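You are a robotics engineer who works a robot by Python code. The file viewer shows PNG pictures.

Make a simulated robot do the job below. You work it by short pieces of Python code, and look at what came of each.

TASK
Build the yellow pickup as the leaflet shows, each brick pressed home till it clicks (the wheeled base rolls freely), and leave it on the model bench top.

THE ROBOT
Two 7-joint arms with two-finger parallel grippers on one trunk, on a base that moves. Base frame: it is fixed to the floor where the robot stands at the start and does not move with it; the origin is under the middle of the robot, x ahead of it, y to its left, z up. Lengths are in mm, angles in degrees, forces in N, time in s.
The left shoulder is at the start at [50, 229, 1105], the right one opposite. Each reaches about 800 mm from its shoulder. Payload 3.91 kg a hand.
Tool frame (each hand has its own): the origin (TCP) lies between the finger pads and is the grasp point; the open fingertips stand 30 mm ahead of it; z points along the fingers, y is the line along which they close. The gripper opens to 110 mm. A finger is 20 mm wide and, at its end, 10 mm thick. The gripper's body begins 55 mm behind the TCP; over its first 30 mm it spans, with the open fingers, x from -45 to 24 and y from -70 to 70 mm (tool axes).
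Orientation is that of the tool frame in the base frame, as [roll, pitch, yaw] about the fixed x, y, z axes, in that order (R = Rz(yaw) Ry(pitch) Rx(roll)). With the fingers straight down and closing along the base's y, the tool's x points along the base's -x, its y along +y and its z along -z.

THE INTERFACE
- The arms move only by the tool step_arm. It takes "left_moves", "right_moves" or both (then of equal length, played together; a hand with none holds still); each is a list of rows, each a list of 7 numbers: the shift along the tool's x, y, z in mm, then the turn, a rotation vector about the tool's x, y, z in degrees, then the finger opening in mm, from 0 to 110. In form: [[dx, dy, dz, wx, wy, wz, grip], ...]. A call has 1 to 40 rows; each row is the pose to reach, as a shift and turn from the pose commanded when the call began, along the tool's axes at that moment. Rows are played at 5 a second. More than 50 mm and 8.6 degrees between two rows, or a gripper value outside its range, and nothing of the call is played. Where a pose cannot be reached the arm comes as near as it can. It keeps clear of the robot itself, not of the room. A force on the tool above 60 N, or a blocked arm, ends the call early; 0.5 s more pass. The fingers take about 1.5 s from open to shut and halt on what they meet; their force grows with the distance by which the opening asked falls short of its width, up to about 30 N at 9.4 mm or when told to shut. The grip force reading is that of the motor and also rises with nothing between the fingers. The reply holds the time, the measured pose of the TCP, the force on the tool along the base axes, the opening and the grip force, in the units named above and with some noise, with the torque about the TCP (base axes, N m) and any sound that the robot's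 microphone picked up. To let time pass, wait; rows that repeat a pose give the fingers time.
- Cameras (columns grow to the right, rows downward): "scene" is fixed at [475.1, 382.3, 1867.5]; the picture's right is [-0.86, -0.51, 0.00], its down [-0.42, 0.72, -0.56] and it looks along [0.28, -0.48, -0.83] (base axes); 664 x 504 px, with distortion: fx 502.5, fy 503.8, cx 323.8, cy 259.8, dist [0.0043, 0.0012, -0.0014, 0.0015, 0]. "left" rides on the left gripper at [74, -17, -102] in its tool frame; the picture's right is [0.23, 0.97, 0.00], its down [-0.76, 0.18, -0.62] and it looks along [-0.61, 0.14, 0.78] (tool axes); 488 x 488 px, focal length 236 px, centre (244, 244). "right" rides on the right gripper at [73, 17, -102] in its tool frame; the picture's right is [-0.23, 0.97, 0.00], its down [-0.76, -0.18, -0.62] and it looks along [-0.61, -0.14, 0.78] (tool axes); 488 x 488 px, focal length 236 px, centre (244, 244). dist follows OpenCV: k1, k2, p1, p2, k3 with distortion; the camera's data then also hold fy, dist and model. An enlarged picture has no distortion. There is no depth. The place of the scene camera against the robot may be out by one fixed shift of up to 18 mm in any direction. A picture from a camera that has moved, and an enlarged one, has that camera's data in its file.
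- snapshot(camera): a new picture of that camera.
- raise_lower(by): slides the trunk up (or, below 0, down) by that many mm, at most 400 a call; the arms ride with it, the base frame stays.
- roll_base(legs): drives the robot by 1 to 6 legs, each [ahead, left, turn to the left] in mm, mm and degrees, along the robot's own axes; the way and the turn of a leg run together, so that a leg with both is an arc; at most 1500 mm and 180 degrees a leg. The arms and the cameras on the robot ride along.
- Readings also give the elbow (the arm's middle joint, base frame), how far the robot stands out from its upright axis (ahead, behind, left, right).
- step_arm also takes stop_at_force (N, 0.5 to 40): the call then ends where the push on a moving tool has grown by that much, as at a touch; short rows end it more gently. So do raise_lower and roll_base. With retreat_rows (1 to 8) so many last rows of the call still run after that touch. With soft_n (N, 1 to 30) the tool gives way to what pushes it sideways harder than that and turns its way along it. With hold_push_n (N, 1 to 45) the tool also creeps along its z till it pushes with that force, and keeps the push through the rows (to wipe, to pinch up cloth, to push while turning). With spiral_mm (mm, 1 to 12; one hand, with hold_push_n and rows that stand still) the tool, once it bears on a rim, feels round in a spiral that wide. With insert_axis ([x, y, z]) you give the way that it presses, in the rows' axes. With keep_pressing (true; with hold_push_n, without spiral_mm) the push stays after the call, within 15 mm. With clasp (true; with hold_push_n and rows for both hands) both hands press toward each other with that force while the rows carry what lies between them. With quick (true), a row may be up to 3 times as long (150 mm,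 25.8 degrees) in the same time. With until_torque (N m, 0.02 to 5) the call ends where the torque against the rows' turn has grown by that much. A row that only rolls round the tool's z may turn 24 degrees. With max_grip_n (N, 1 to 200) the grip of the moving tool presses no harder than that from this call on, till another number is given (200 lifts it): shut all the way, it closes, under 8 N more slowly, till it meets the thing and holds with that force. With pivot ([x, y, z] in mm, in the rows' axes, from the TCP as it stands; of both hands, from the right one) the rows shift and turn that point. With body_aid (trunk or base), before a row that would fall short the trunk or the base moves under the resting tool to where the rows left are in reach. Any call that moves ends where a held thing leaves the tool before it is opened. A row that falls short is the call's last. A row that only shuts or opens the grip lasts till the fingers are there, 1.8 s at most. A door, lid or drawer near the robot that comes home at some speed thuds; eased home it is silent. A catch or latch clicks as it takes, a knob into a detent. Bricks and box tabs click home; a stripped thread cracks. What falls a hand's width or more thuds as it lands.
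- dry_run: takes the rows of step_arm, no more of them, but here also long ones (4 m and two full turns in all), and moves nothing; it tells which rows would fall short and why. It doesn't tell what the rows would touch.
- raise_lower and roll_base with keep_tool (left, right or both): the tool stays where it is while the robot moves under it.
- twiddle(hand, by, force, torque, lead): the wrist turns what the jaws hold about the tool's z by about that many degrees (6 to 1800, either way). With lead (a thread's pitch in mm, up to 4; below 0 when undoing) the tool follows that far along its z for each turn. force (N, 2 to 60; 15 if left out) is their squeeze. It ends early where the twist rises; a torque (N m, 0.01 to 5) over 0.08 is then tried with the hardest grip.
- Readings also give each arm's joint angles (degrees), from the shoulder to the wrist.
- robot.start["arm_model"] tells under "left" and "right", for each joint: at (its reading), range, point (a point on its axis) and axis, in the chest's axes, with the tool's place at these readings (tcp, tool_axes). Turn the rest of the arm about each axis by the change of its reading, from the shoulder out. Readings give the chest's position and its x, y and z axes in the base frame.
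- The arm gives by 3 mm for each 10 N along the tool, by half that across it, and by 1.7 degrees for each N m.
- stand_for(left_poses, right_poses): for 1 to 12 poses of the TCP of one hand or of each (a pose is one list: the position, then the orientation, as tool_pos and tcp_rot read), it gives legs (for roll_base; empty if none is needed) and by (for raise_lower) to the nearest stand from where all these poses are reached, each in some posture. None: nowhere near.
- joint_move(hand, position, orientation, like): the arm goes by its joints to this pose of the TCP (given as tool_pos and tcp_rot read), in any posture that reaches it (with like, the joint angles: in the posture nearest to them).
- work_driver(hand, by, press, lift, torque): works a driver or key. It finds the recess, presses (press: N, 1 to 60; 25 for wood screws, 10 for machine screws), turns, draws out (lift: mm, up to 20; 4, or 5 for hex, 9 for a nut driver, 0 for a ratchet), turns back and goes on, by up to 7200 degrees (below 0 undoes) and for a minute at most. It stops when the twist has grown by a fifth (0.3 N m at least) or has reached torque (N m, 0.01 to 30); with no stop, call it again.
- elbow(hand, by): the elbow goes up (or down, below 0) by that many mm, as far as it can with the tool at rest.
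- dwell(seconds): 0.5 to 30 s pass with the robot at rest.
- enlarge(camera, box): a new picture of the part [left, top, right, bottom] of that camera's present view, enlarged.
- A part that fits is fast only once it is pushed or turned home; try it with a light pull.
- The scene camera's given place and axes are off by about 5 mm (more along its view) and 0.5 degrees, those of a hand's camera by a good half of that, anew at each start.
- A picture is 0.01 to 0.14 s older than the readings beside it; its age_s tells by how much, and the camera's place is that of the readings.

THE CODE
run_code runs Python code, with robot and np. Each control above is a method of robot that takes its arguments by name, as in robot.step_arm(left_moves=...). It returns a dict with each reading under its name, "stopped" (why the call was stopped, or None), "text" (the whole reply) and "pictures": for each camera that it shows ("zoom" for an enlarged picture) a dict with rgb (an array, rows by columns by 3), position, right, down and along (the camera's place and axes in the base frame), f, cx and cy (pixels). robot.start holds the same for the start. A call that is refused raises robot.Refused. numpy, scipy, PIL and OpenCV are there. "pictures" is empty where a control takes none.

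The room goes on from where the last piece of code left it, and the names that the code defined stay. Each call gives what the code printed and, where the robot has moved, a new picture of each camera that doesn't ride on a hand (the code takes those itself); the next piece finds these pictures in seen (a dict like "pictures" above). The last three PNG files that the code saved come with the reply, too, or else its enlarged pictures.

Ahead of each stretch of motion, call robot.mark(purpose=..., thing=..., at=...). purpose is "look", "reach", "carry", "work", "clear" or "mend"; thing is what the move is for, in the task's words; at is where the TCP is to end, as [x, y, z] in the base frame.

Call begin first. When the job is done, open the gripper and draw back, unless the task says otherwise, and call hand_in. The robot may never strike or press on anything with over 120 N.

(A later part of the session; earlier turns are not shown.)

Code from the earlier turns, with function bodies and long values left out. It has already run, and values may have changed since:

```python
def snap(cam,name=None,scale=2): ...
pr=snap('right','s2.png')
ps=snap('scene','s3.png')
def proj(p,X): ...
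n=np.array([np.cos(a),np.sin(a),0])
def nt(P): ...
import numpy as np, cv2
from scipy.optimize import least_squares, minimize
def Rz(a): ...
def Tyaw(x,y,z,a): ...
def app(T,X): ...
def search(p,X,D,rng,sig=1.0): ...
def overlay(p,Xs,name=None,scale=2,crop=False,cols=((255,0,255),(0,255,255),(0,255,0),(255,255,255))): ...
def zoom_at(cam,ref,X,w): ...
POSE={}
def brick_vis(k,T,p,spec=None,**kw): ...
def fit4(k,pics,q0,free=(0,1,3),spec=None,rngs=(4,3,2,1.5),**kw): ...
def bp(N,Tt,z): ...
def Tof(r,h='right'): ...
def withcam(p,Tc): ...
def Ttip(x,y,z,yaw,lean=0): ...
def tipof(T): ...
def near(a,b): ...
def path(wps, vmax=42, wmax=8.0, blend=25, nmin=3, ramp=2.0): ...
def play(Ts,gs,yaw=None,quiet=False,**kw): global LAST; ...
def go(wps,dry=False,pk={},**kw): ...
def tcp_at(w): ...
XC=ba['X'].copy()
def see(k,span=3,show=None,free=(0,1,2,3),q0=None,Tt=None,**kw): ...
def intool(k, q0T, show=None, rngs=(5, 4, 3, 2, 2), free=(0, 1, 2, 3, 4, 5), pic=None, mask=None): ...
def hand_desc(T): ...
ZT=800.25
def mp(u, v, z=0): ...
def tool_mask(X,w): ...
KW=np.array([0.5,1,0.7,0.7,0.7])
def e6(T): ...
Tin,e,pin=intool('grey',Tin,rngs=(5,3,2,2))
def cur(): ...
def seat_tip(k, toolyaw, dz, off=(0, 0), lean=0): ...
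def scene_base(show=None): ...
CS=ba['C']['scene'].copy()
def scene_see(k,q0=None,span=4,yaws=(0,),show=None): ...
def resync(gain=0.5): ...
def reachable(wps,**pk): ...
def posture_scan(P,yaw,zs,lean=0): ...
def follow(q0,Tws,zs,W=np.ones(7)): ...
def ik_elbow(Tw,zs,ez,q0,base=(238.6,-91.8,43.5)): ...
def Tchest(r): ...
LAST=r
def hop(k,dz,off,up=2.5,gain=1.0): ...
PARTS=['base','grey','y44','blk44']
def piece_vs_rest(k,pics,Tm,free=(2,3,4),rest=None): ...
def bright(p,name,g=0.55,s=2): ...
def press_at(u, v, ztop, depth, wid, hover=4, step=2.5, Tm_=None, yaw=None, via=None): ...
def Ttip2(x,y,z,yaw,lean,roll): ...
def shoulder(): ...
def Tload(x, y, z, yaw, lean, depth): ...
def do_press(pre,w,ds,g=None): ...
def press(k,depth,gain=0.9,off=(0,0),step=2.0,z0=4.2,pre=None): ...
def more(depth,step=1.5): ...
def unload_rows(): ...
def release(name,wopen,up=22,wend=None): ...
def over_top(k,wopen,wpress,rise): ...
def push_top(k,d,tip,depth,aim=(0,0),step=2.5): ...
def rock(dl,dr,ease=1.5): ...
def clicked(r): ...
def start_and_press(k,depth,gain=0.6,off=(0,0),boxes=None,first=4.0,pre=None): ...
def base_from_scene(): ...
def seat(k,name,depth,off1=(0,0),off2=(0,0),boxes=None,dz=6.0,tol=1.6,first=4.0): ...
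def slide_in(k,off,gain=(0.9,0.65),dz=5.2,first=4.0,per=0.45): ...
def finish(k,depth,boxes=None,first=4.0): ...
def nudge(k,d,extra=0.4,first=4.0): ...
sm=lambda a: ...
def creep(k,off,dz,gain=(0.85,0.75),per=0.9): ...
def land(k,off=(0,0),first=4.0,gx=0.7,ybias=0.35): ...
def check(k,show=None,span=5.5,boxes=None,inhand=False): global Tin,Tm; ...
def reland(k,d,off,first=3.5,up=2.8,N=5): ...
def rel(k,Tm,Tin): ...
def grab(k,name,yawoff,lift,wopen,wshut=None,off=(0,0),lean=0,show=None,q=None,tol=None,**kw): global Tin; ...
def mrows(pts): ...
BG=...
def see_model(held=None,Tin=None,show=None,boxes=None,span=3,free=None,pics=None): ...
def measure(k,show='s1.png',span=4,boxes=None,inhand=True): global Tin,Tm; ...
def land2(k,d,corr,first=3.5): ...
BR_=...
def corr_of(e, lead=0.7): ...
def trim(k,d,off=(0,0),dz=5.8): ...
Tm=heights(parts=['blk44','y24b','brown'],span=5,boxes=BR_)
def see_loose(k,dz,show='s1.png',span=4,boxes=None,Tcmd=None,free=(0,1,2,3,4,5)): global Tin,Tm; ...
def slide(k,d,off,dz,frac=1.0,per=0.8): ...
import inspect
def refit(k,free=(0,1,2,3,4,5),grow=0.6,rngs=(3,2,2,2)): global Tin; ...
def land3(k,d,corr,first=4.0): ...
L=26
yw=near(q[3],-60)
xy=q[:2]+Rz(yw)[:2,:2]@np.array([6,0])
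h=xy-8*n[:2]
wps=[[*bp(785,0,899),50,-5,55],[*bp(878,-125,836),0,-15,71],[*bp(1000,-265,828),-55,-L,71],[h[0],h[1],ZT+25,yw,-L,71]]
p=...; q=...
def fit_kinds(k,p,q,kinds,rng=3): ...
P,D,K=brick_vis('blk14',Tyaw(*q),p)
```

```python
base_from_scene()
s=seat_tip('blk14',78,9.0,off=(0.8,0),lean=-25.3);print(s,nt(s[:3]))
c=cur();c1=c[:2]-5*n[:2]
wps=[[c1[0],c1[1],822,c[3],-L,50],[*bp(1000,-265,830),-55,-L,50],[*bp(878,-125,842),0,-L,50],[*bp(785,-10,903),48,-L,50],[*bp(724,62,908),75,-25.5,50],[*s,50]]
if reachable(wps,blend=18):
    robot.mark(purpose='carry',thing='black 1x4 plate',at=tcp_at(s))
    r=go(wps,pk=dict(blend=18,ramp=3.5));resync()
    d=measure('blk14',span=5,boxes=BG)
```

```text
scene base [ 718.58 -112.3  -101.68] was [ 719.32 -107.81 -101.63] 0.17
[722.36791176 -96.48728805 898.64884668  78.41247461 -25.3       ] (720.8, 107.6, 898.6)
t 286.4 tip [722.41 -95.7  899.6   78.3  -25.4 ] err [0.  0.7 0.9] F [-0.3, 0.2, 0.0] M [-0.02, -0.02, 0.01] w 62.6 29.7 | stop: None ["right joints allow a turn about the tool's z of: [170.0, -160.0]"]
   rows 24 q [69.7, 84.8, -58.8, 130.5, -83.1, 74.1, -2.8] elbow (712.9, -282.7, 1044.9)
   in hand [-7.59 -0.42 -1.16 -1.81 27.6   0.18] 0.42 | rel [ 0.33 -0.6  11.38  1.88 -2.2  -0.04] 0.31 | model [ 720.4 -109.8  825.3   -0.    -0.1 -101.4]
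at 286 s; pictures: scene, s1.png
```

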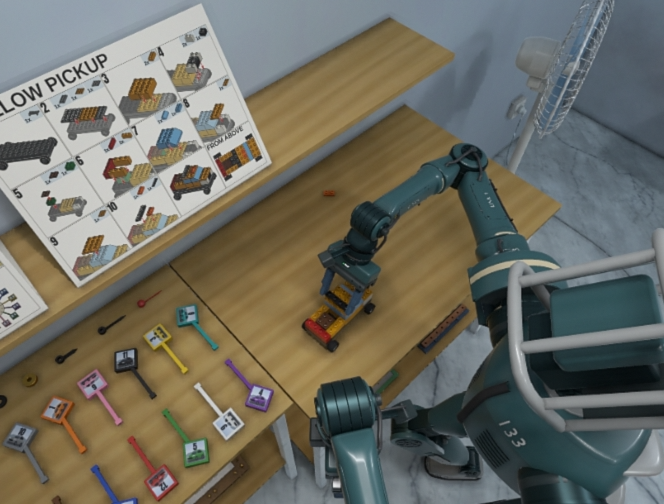

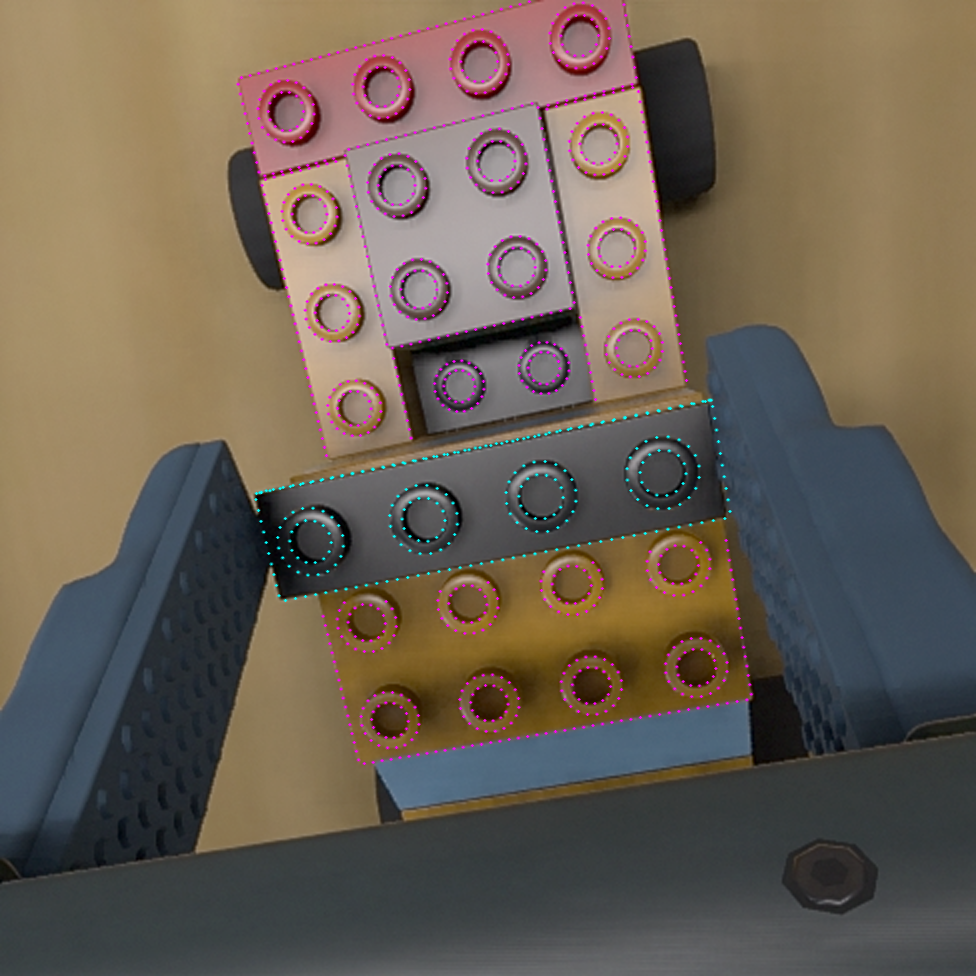

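```python
def fit_held(k,lean,x0,yawoff=0,free=(0,1,2),show='hand.png'):
    global Tin
    B=np.linalg.inv(Ttip(0,0,0,0,lean));x=np.array(x0,float)
    _,_,pic=intool(k,B@Tyaw(x[0],x[1],x[2],yawoff+x[3]),rngs=(2,),mask=lambda X:tool_mask(X,LAST['right_grip_width']+2))
    for rng in (4,3,2,2):
        T=B@Tyaw(x[0],x[1],x[2],yawoff+x[3]);P,D,K=brick_vis(k,T,pic);m=tool_mask(app(T,P),LAST['right_grip_width']+2)&(K<=2);P,D,K=P[m],D[m],K[m]
        uv,N,wt=search(pic,app(T,P),D@T[:3,:3].T,rng)
        def f(y):
            z=x.copy();z[list(free)]=y;return wt*KW[K]*((proj(pic,app(B@Tyaw(z[0],z[1],z[2],yawoff+z[3]),P))-uv)*N).sum(1)
        s=least_squares(f,x[list(free)],loss='cauchy',f_scale=0.5);x[list(free)]=s.x
    Tin=B@Tyaw(x[0],x[1],x[2],yawoff+x[3])
    if show: overlay(pic,[app(Tin,P)],show,scale=1.5)
    print('   held',x.round(2),round(np.sqrt(np.mean(np.minimum(s.fun**2,1))),2),hand_desc(Tin));return x
x=fit_held('blk14',-25.9,[-6.2,0,-6.0,0],free=(0,1,2,3))
d=e6(rel('blk14',Tm,Tin));print(d.round(2))
```

```text
held [-6.2  0.  -6.   0. ] 0.0 [-8.2   0.   -2.69  0.   25.9   0.  ]
[ 0.46 -0.76  9.75  0.   -0.5  -0.2 ]
at 286 s; pictures: hand.png
```

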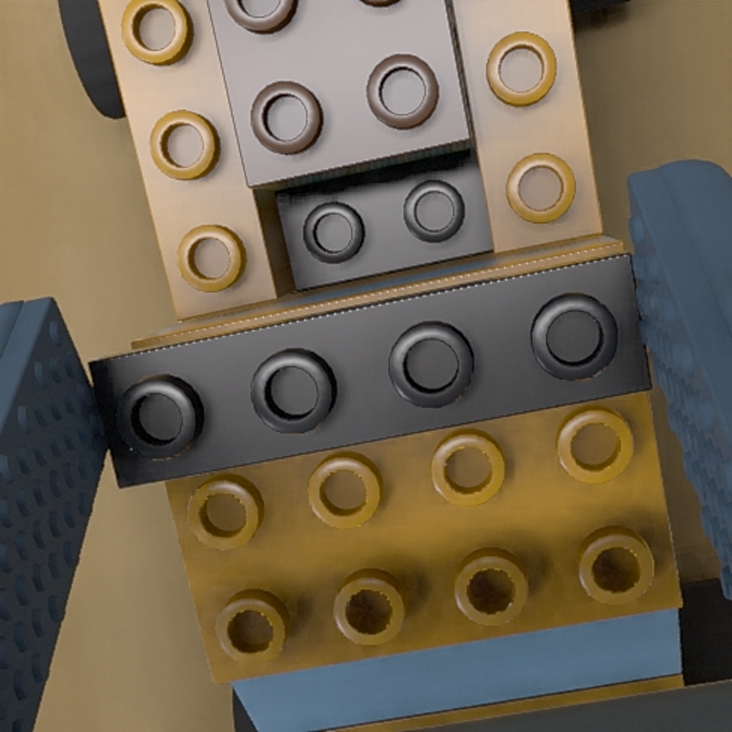

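```python
def fit_held(k,lean,x0,yawoff=0,free=(0,1,2),show='hand.png',kinds=(0,1,2)):
    global Tin
    B=np.linalg.inv(Ttip(0,0,0,0,lean));x=np.array(x0,float)
    TT=lambda z:B@Tyaw(z[0],z[1],z[2],yawoff+z[3])
    ref=withcam(pr,XC);pic=withcam(zoom_at('right',ref,app(TT(x),[0,0,4]),85),XC)
    for rng in (4,3,2,2):
        T=TT(x);P,D,K=brick_vis(k,T,pic);m=tool_mask(app(T,P),LAST['right_grip_width']+2)&np.isin(K,kinds);P,D,K=P[m],D[m],K[m]
        uv,N,wt=search(pic,app(T,P),D@T[:3,:3].T,rng)
        def f(y):
            z=x.copy();z[list(free)]=y;return wt*KW[K]*((proj(pic,app(TT(z),P))-uv)*N).sum(1)
        s=least_squares(f,x[list(free)],loss='cauchy',f_scale=0.5);x[list(free)]=s.x
    Tin=TT(x)
    if show: overlay(pic,[app(Tin,P)],show,scale=1.5)
    print('   held',x.round(2),len(P),round(np.sqrt(np.mean(np.minimum(s.fun**2,1))),2),hand_desc(Tin));return x
x=fit_held('blk14',-25.9,[-6.2,0,-6.0,0],free=(0,1,2,3))
d=e6(rel('blk14',Tm,Tin));print(d.round(2))
```

```text
held [-6.22 -0.15 -4.57 -0.04] 221 0.51 [-7.59 -0.15 -1.39 -0.02 25.9  -0.04]
[ 0.46 -0.61 11.18  0.   -0.5  -0.24]
at 286 s; pictures: hand.png
```

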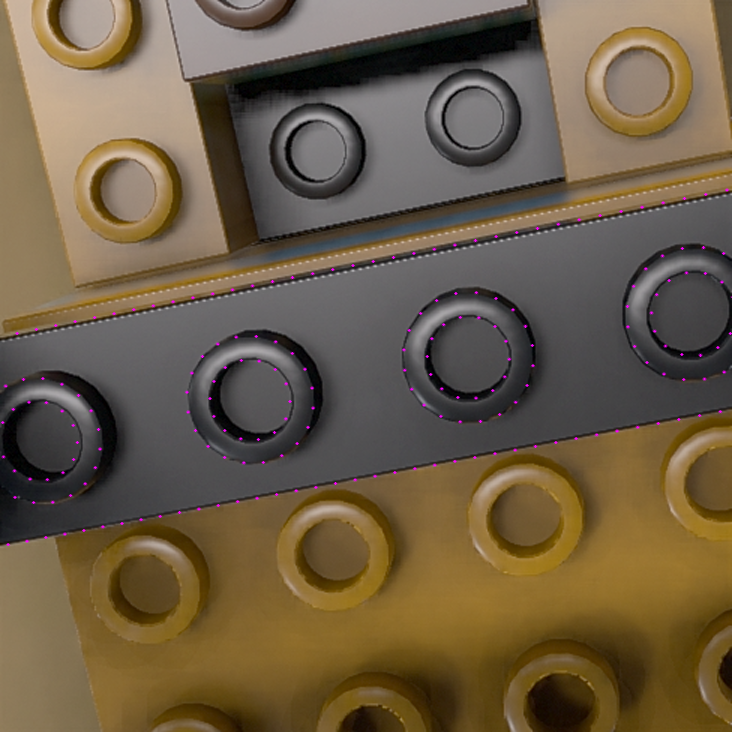

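```python
Tin=np.linalg.inv(Ttip(0,0,0,0,-25.9))@Tyaw(-6.22,-0.05,-5.9,-0.04)
d=e6(rel('blk14',Tm,Tin));print(d.round(2))
robot.mark(purpose='work',thing='black 1x4 plate',at=tcp_at(seat_tip('blk14',78,0,lean=-25.3)))
r=slide('blk14',d,(0.0,-0.6),5.9)
d=measure('blk14',span=3,boxes=BG,inhand=False)
```

```text
[ 0.48 -0.71  9.85  0.   -0.5  -0.24]
t 287.1 tip [720.31 -96.4  894.9   78.3  -25.4 ] err [-2.3 -0.8 -0.3] F [-0.3, 0.2, 0.4] M [0.01, 0.0, -0.03] w 62.6 29.9 | stop: None ["right joints allow a turn about the tool's z of: [170.0, -160.0]"]
   in hand [-8.17 -0.05 -2.59 -0.02 25.9  -0.04] 0 | rel [ 0.42 -0.85  6.26  0.   -0.5  -0.24] 0.29 | model [ 720.7 -109.5  824.9   -0.    -0.1 -101.2]
at 287 s; pictures: scene, s1.png
```

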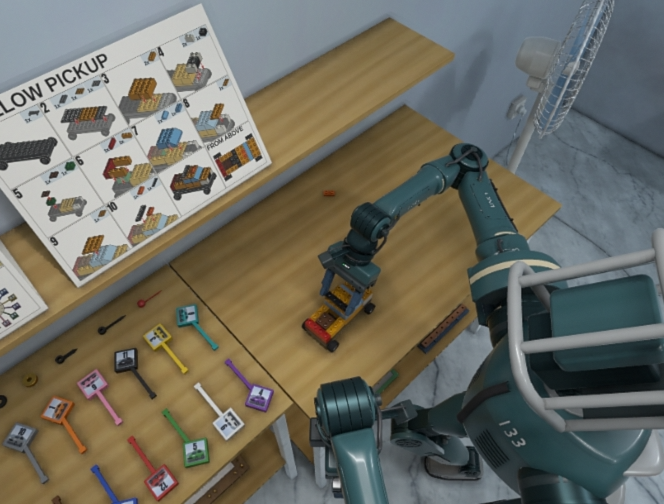

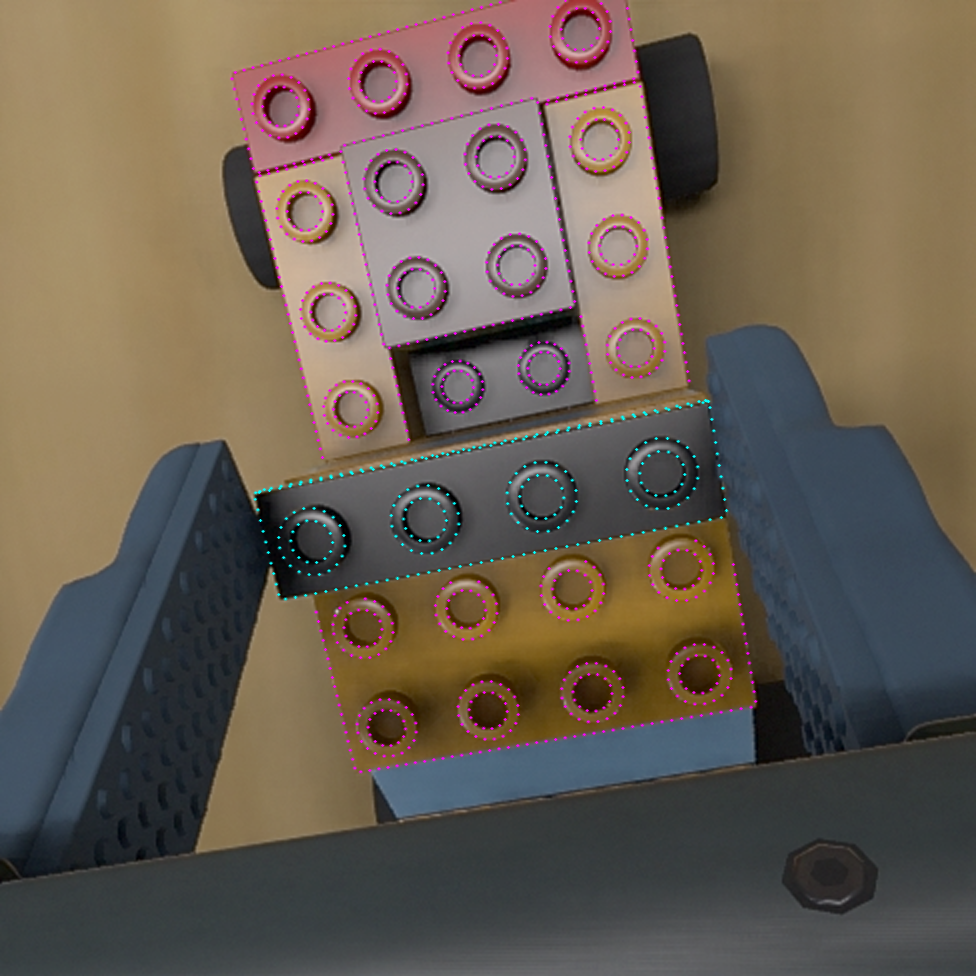

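```python
r=land3('blk14',d,(-0.5,0.5),first=4.0);r,d=finish('blk14',11.5,first=4.0,boxes=BG)
```

```text
t 288.5 tip [722.14 -96.01 893.05  78.61 -25.6 ] err [-1.2 -0.9  3.9] F [-0.5, 0.0, 7.4] M [0.04, 0.06, -0.08] w 62.6 30.1 | stop: None ["right joints allow a turn about the tool's z of: [170.0, -160.0]"]
   rel [-0.03  0.11  3.1   0.18 -0.3   0.18] 0.29
t 289.5 tip [722.25 -96.59 889.59  78.54 -25.8 ] err [-1.2 -1.7  7.8] F [-1.3, -1.1, 15.6] M [0.06, 0.14, -0.05] w 62.6 30.0 | stop: None ["right joints allow a turn about the tool's z of: [170.0, -160.0]", 'heard: click']
   rel [-0.08  0.14 -0.13 -0.09 -0.1   0.07] 0.3
at 290 s; pictures: scene, s1.png
```

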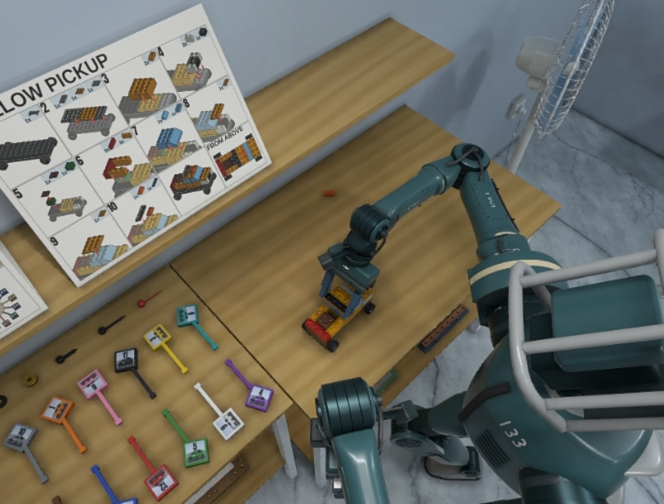

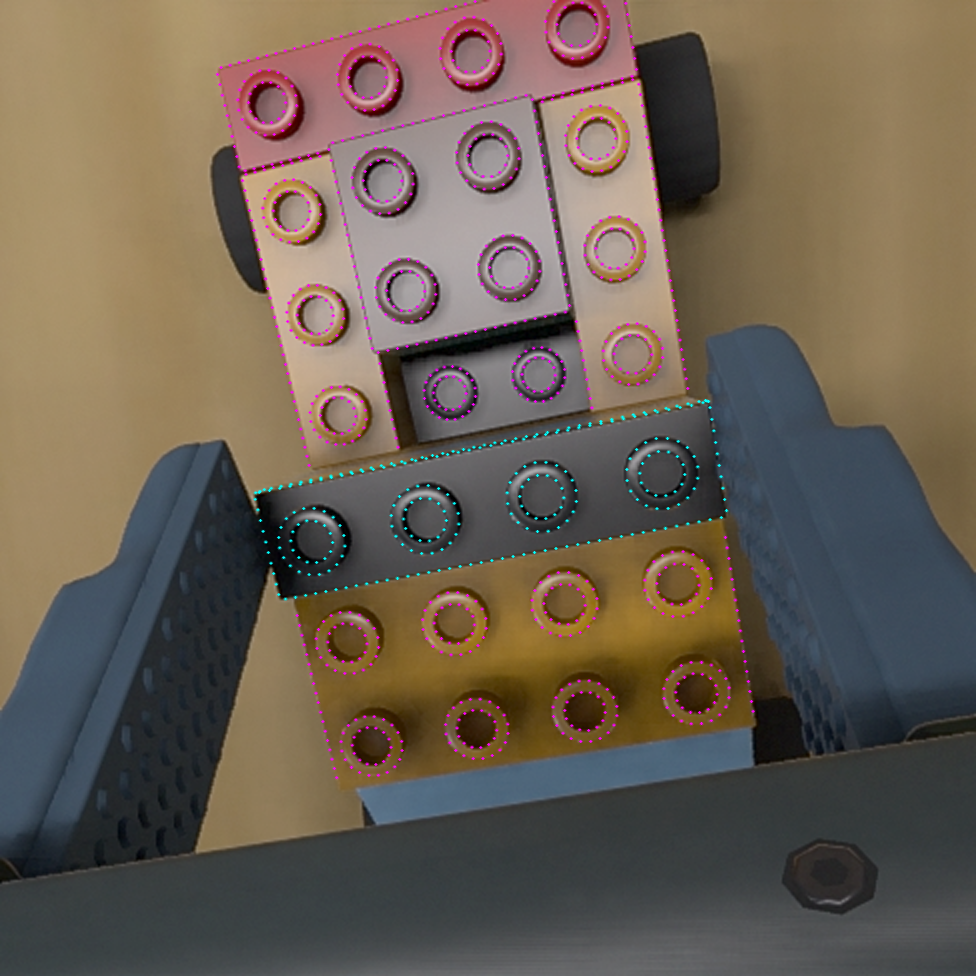

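```python
PARTS.append('blk14')
q,e,sc=scene_see('orange');print(q,sc)
c=cur();yw=near(q[3]+180,120)
wps=[[*bp(785,45,905),88,-16,56],[*bp(878,-40,837),106,-5,44],[q[0],q[1],ZT+24,yw,0,44]]
if reachable([[c[0],c[1],906,c[3],c[4],72]]+wps+[[q[0],q[1],ZT+2,yw,0,44]],blend=18):
    release('black 1x4 plate',72,up=17,wend=72)
    robot.mark(purpose='reach',thing='orange 1x2 plate',at=tcp_at([q[0],q[1],ZT+2.6,yw,0]))
    r=go(wps,pk=dict(blend=18,ramp=2.5));resync()
    q,p=see('orange',show='s1.png',span=5)
```

```text
[ 934.74013184 -438.69709805  800.25        -58.98517714] 6.951402102341898
t 291.3 tip [721.91 -95.45 904.48  78.46 -25.3 ] err [-1.3 -0.2  0. ] F [0.1, -0.1, -0.5] M [0.01, -0.01, 0.0] w 71.6 0.1 | stop: None ["right joints allow a turn about the tool's z of: [170.0, -160.0]"]
t 294.4 tip [ 934.86 -438.8   824.1   121.3    -0.1 ] err [ 0.1 -0.2 -0.1] F [0.5, -1.0, -0.6] M [-0.02, 0.0, 0.02] w 44.4 0.0 | stop: None ["right joints allow a turn about the tool's z of: [280.0, -50.0]"]
   rows 13 q [71.5, 78.3, -67.1, 54.3, -95.7, 91.7, -116.1] elbow (735.3, -254.8, 1033.9)
  see orange [ 935.59 -435.64  800.97  -58.85] moved [0.83 3.07 0.73 0.33] e 0.4
at 294 s; pictures: scene, s1.png
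```

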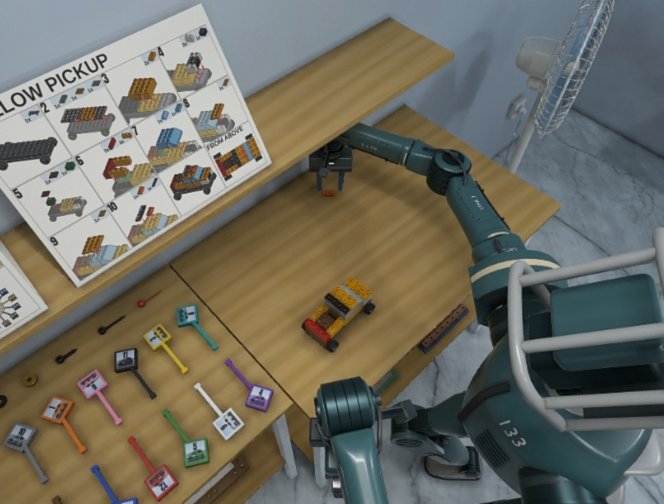

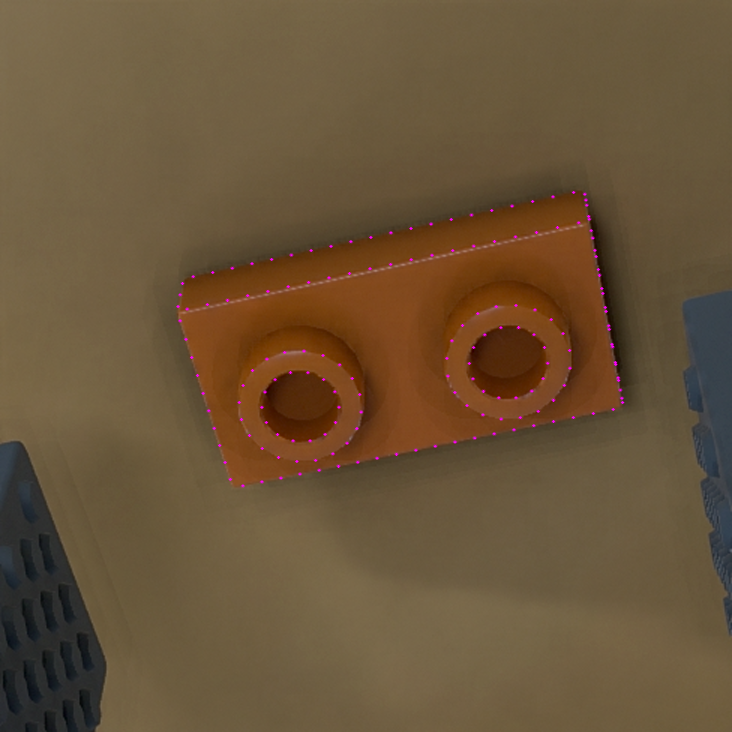

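```python
r=grab('orange','orange 1x2 plate',180,2.3,44,wshut=18,q=q,tol=(-0.6,0.7))
print(r['right_grip_width'])
```

```text
t 295.6 tip [ 933.04 -436.27  802.8   121.1     0.  ] err [-2.6 -0.7 -0.5] F [-0.9, -0.4, 0.3] M [0.0, 0.0, 0.02] w 44.4 0.1 | stop: None ["right joints allow a turn about the tool's z of: [280.0, -50.0]"]
  see orange [ 937.03 -435.13  800.39  -58.62] moved [ 1.45  0.51 -0.58  0.23] e 0.34
   tips over underside 2.88
t 296.3 tip [ 933.04 -436.27  802.7   121.1     0.  ] err [-2.6 -0.7 -0.6] F [0.0, 1.1, 0.8] M [0.0, 0.03, 0.0] w 31.2 30.4 | stop: None ["right joints allow a turn about the tool's z of: [280.0, -50.0]"]
   gripped [  -0.38   -0.11   -3.01   -0.04    0.17 -179.75] 0.39
31.2
at 296 s; pictures: scene, hand.png
```

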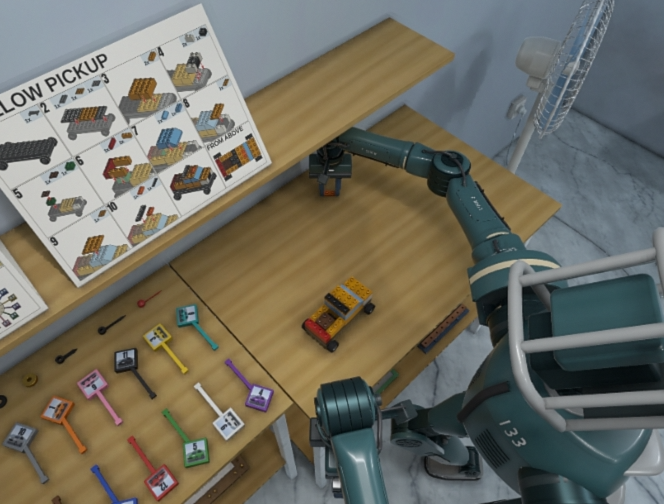

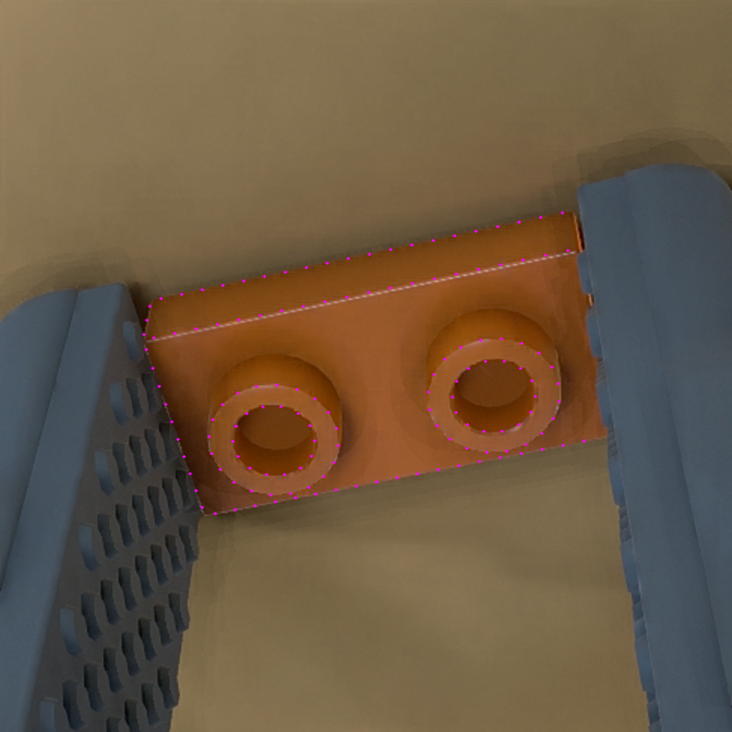

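```python
base_from_scene()
s=seat_tip('orange',78,9.0,off=(0.8,0));print(s,nt(s[:3]))
c=cur()
wps=[[c[0],c[1],820,c[3],0,18],[*bp(880,-90,835),108,0,18],[*bp(775,-15,897),88,0,18],[*bp(727,35,903),79,0,18],[*s,18]]
if reachable(wps,blend=16):
    robot.mark(purpose='carry',thing='orange 1x2 plate',at=tcp_at(s))
    r=go(wps,pk=dict(blend=16,ramp=3.5));resync()
    d=measure('orange',span=5,boxes=BR_)
```

```text
scene base [ 718.6  -111.85 -101.69] was [ 719.31 -110.59 -101.57] 0.16
[ 714.54284546 -133.14914654  895.47705518   78.05105971    0.        ] (723.4, 70.2, 895.5)
t 299.5 tip [ 713.11 -133.95  895.3    78.2    -0.1 ] err [-1.4 -0.9 -0.2] F [0.0, 0.4, -0.6] M [0.04, -0.04, 0.01] w 31.2 29.7 | stop: None ["right joints allow a turn about the tool's z of: [160.0, -170.0]"]
   rows 14 q [77.1, 71.6, -62.4, 125.0, -84.5, 104.8, 4.7] elbow (748.2, -222.4, 1037.5)
   in hand [   0.13   -0.3    -2.39    0.71    0.63 -179.39] 0.42 | rel [ 1.51 -0.38 10.03  0.71  0.73  0.54] 0.22 | model [ 719.6 -108.8  824.7   -0.    -0.1 -101.9]
at 299 s; pictures: scene, s1.png
```

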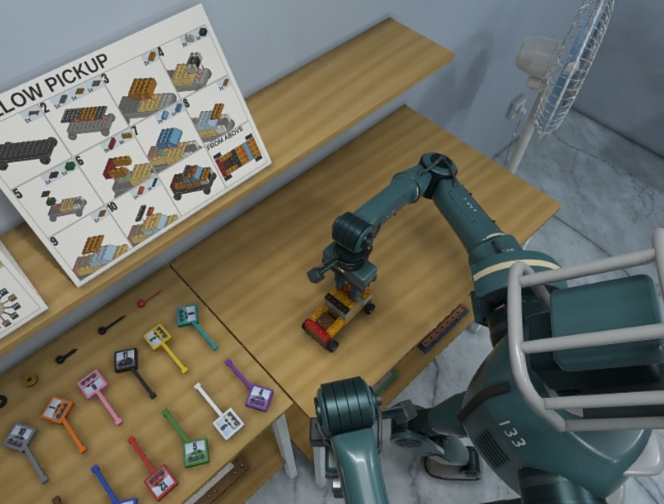

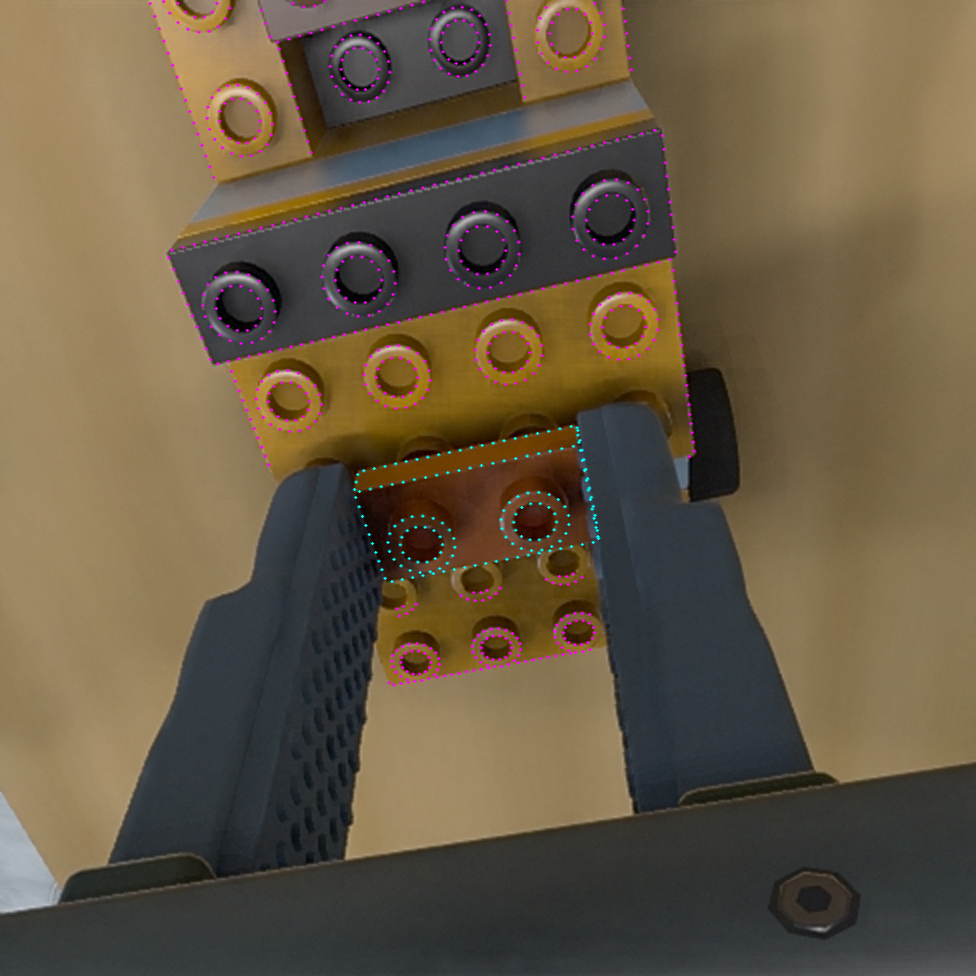

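```python
x=fit_held('orange',0,[-0.38,0,-3.0,0],yawoff=180,free=(0,1),show='hand.png')
d=e6(rel('orange',Tm,Tin));print(d.round(2))
robot.mark(purpose='work',thing='orange 1x2 plate',at=tcp_at(seat_tip('orange',78,0)))
r=slide('orange',d,(-0.1,d[1]-0.15),5.8,per=0.7)
d=measure('orange',span=3,boxes=BR_,inhand=False)
```

```text
held [-0.38 -0.11 -3.    0.  ] 117 0.4 [ -0.38  -0.11  -3.     0.     0.   180.  ]
[ 1.94 -0.48  9.42  0.    0.1  -0.08]
t 300.1 tip [ 714.07 -131.89  891.8    78.3    -0.2 ] err [ 0.  -0.4  0. ] F [-0.1, -0.6, 0.3] M [0.01, 0.01, 0.03] w 31.2 30.0 | stop: None ["right joints allow a turn about the tool's z of: [160.0, -170.0]"]
   in hand [ -0.38  -0.11  -3.     0.     0.   180.  ] 0 | rel [-0.65 -0.41  5.39 -0.1   0.2  -0.01] 0.22 | model [ 719.4 -109.5  825.1    0.1   -0.2 -101.9]
at 300 s; pictures: scene, hand.png, s1.png
```

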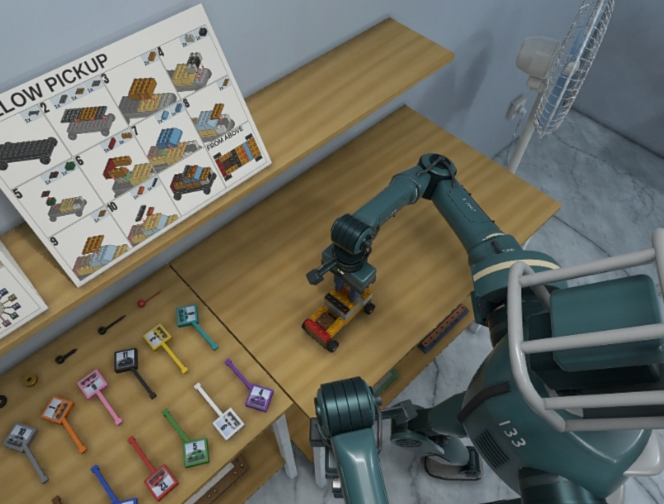

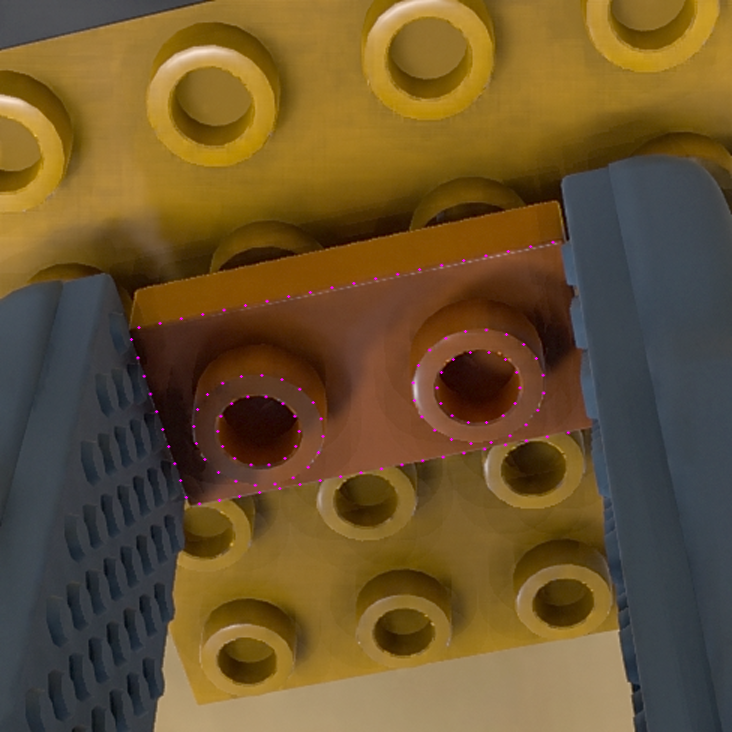

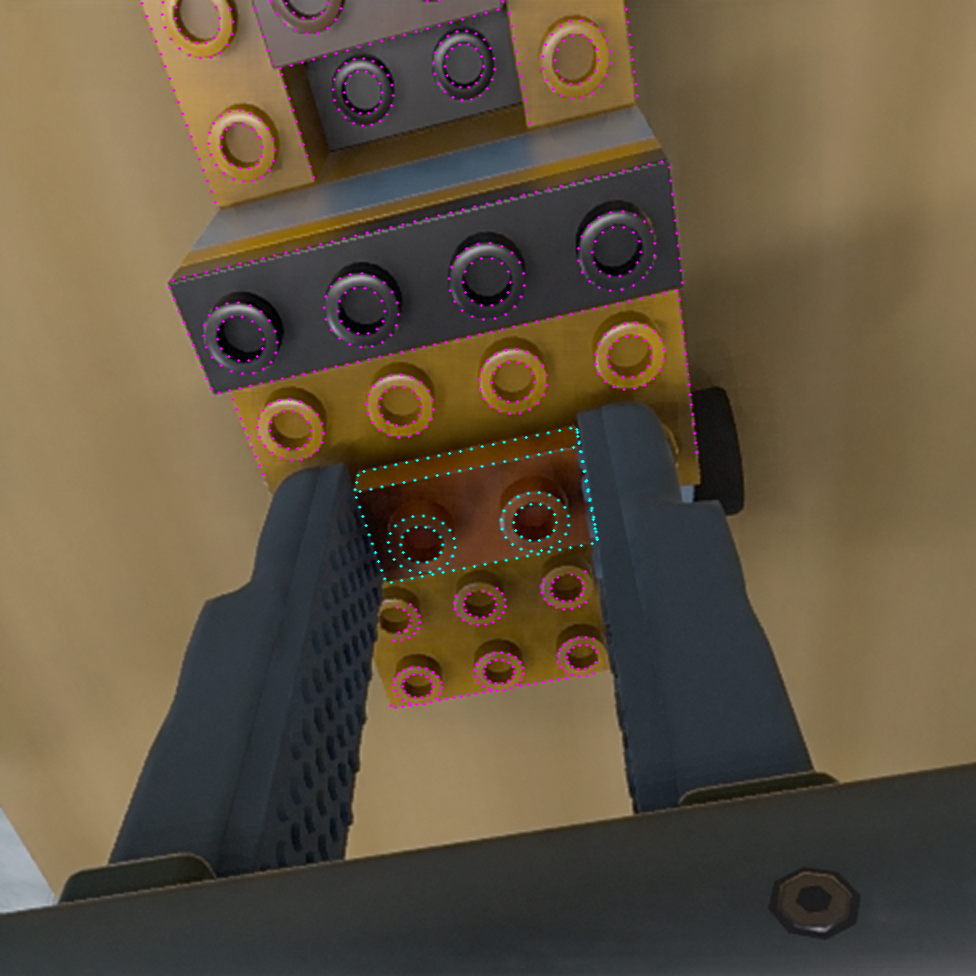

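```python
r=land3('orange',d,(0.3,0.15),first=4.5);d=check('orange','s1.png',boxes=BR_)
```

```text
t 301.6 tip [ 715.79 -131.58  887.9    78.2    -0.3 ] err [1.3 0.1 1.8] F [0.5, -0.2, 5.9] M [-0.03, -0.06, -0.02] w 31.2 30.1 | stop: None ["right joints allow a turn about the tool's z of: [160.0, -170.0]"]
   rel [ 0.02  0.05  2.73  0.3   0.3  -0.27] 0.22
at 302 s; pictures: scene, s1.png
```

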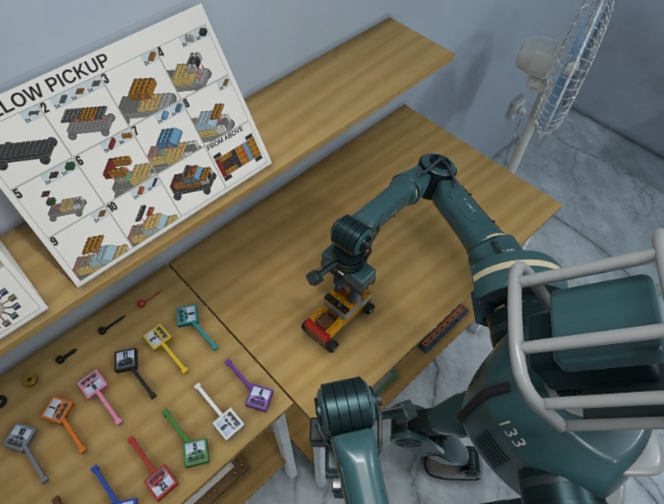

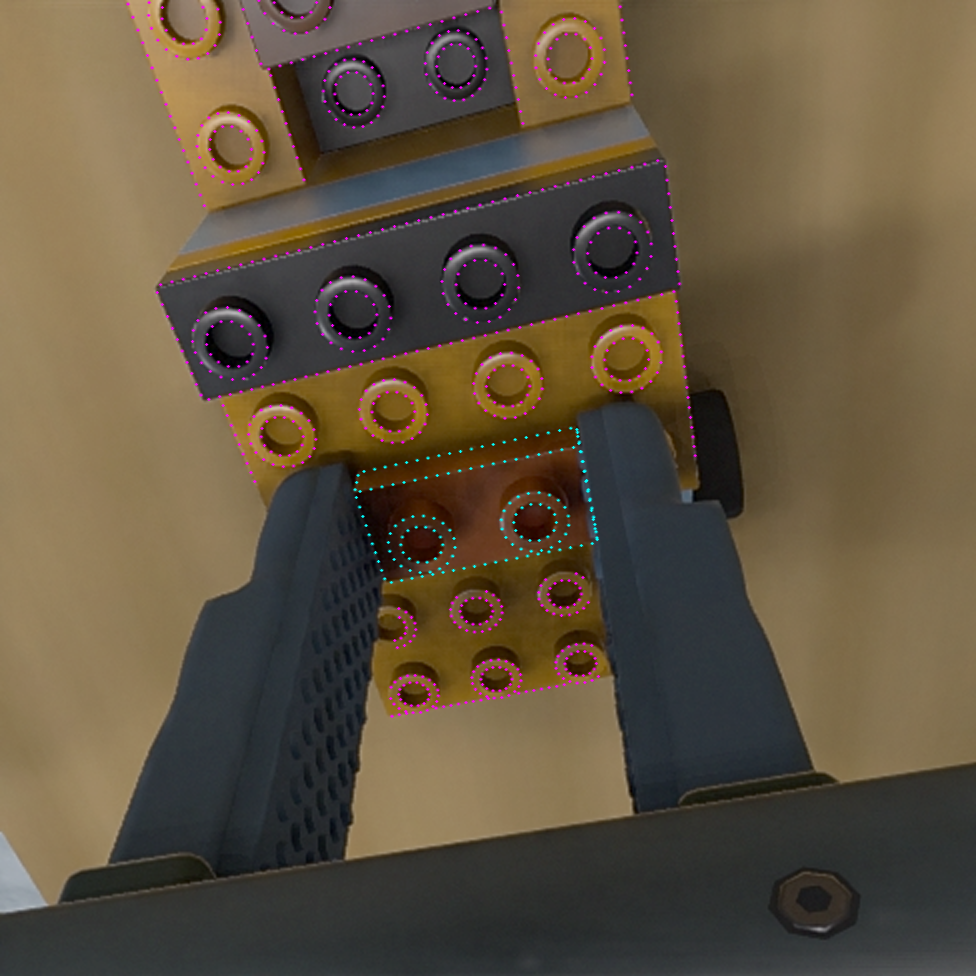

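```python
r=over_top('orange',38,7,11.0)
d,tip=see_loose('orange',2.7,boxes=BR_,free=(0,1,2))
```

```text
t 303.6 tip [ 715.55 -131.69  898.6    78.1    -0.  ] err [ 1.4  0.2 -0.4] F [0.1, 0.5, 0.0] M [-0.01, 0.01, -0.01] w 6.2 0.0 | stop: None ["right joints allow a turn about the tool's z of: [160.0, -170.0]"]
   rel [-0.03  0.22  2.43 -0.    0.    0.  ] 0.45 0.25 tips from seat [ 0.08 -0.5  16.21]
at 304 s; pictures: scene, s1.png
```

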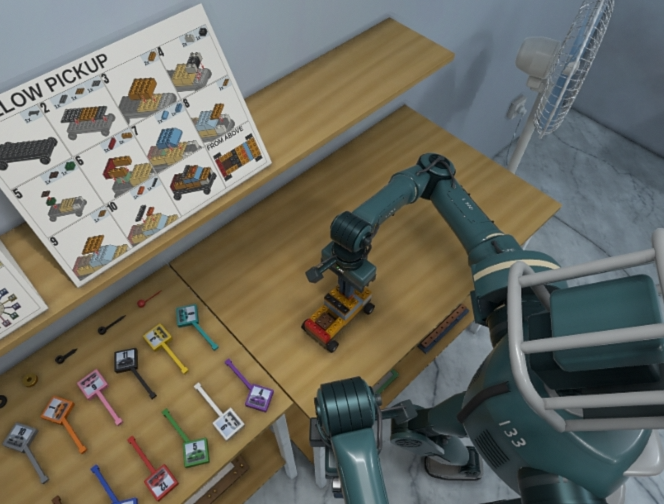

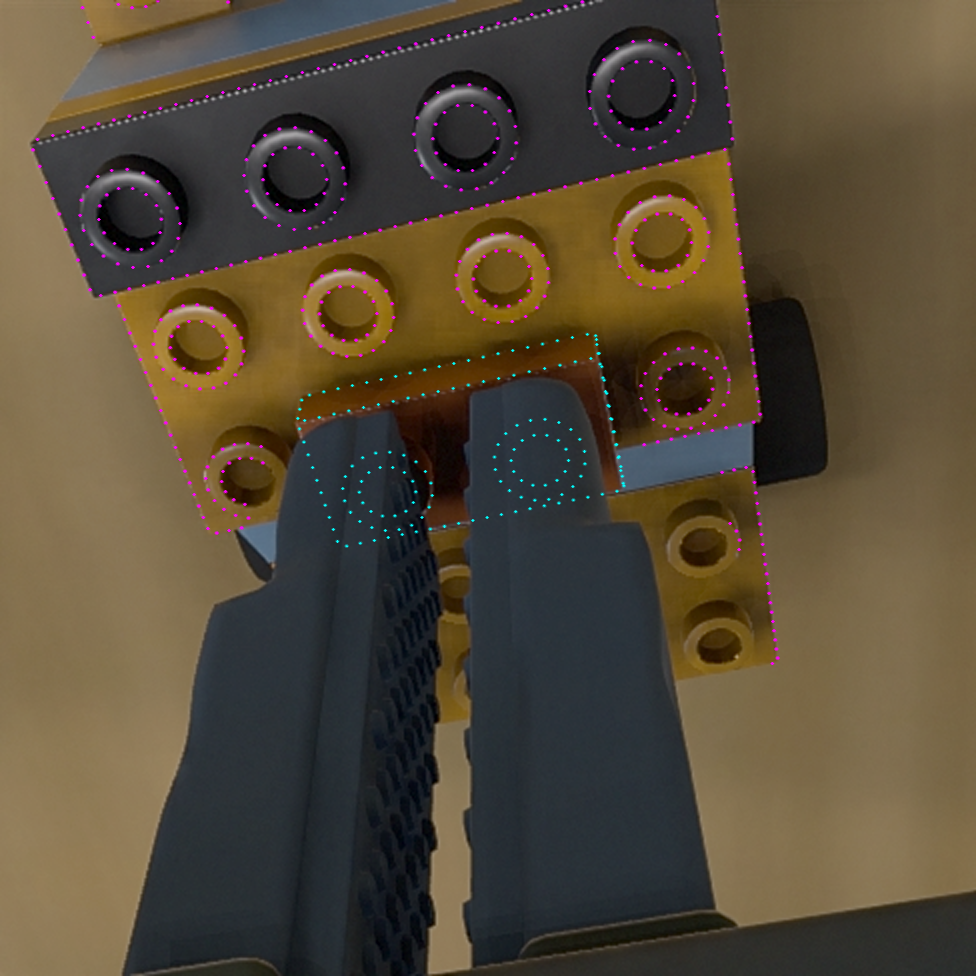

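```python
r=push_top('orange',d,tip,8.0,aim=(0.1,-0.3))
d,tip=see_loose('orange',0.0,Tcmd=Tof(LAST),boxes=BR_,free=(0,1,2))
```

```text
t 305.0 tip [ 716.07 -131.01  893.     78.2    -0.2 ] err [1.4 0.8 5.2] F [1.6, -1.0, 12.4] M [-0.03, -0.03, 0.05] w 6.2 0.2 | stop: None ["right joints allow a turn about the tool's z of: [160.0, -170.0]", 'heard: click']
   rel [ 0.34 -0.02 -0.62 -0.    0.   -0.  ] 0.59 0.25 tips from seat [-0.48  0.25 10.65]
at 305 s; pictures: scene, s1.png
```

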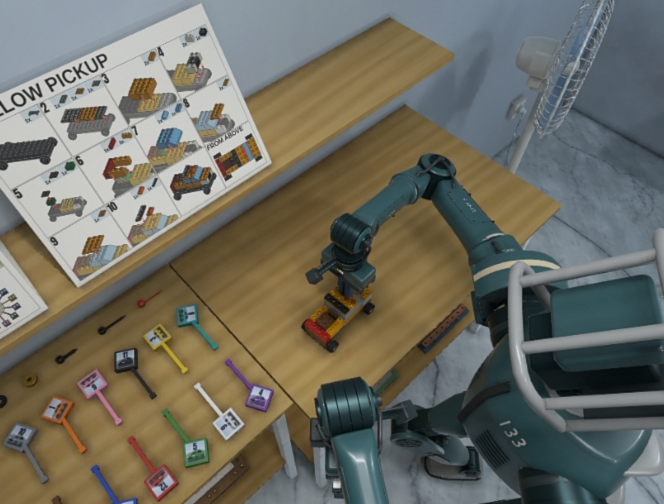

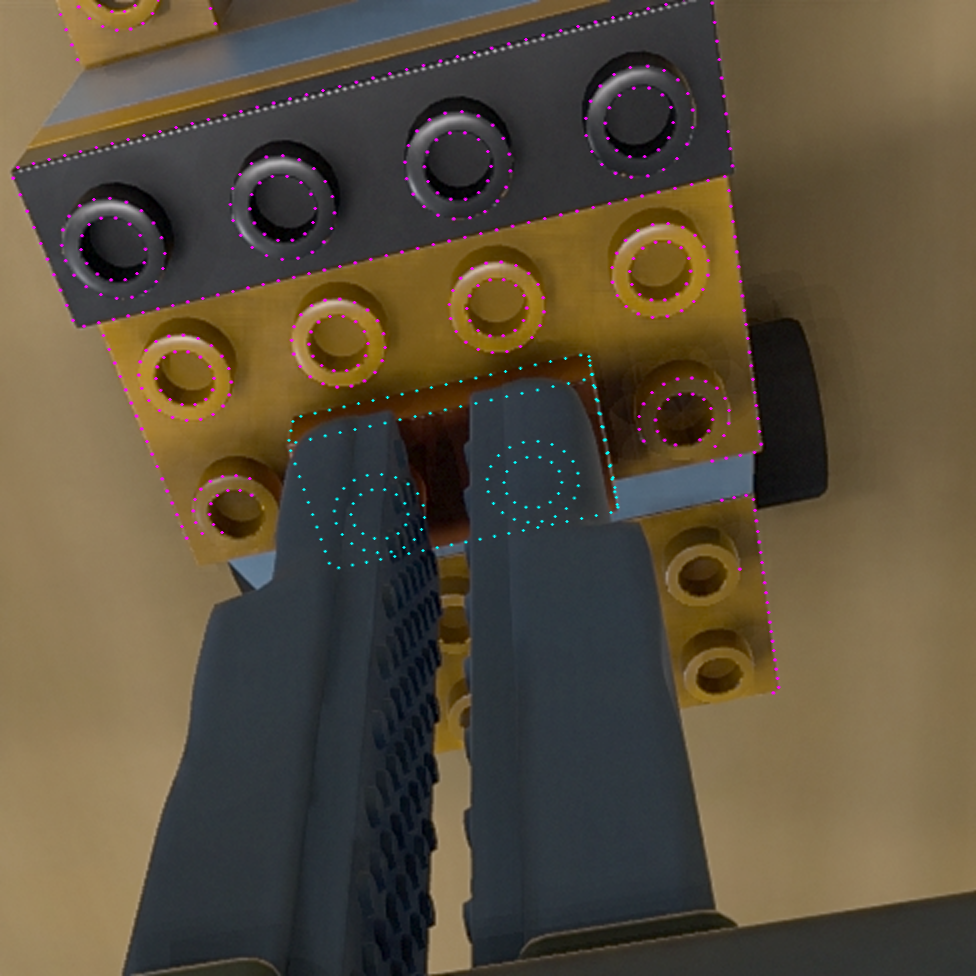

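```python
PARTS.append('orange')
c=cur();e=bp(745,-70,965)
wps=[[c[0],c[1],900,c[3],0,6],[c[0],c[1],925,c[3],0,40],[*e,78,0,100]]
if reachable(wps,blend=14):
    robot.mark(purpose='clear',thing='yellow pickup',at=tcp_at([*e,78,0]))
    Ts,gs,yw=path(wps,blend=14,ramp=3)
    pre=[Ttip(c[0],c[1],c[2]+3,c[3],0)]
    r=play(pre+Ts,[7]+list(gs),yw);resync()
    p=withcam(zoom_at('scene',withcam(ps,CS),mp(5,2,20),130),CS);bright(p,'s1.png')
    snap('right','r.png')
```

```text
t 307.6 tip [ 696.61 -274.67  966.3    77.8    -0.1 ] err [ 0.1 -0.8  1.3] F [-0.1, 1.1, -0.2] M [-0.02, -0.01, 0.02] w 102.5 0.0 | stop: None ["right joints allow a turn about the tool's z of: [190.0, -150.0]"]
at 308 s; pictures: scene, s1.png, r.png
```

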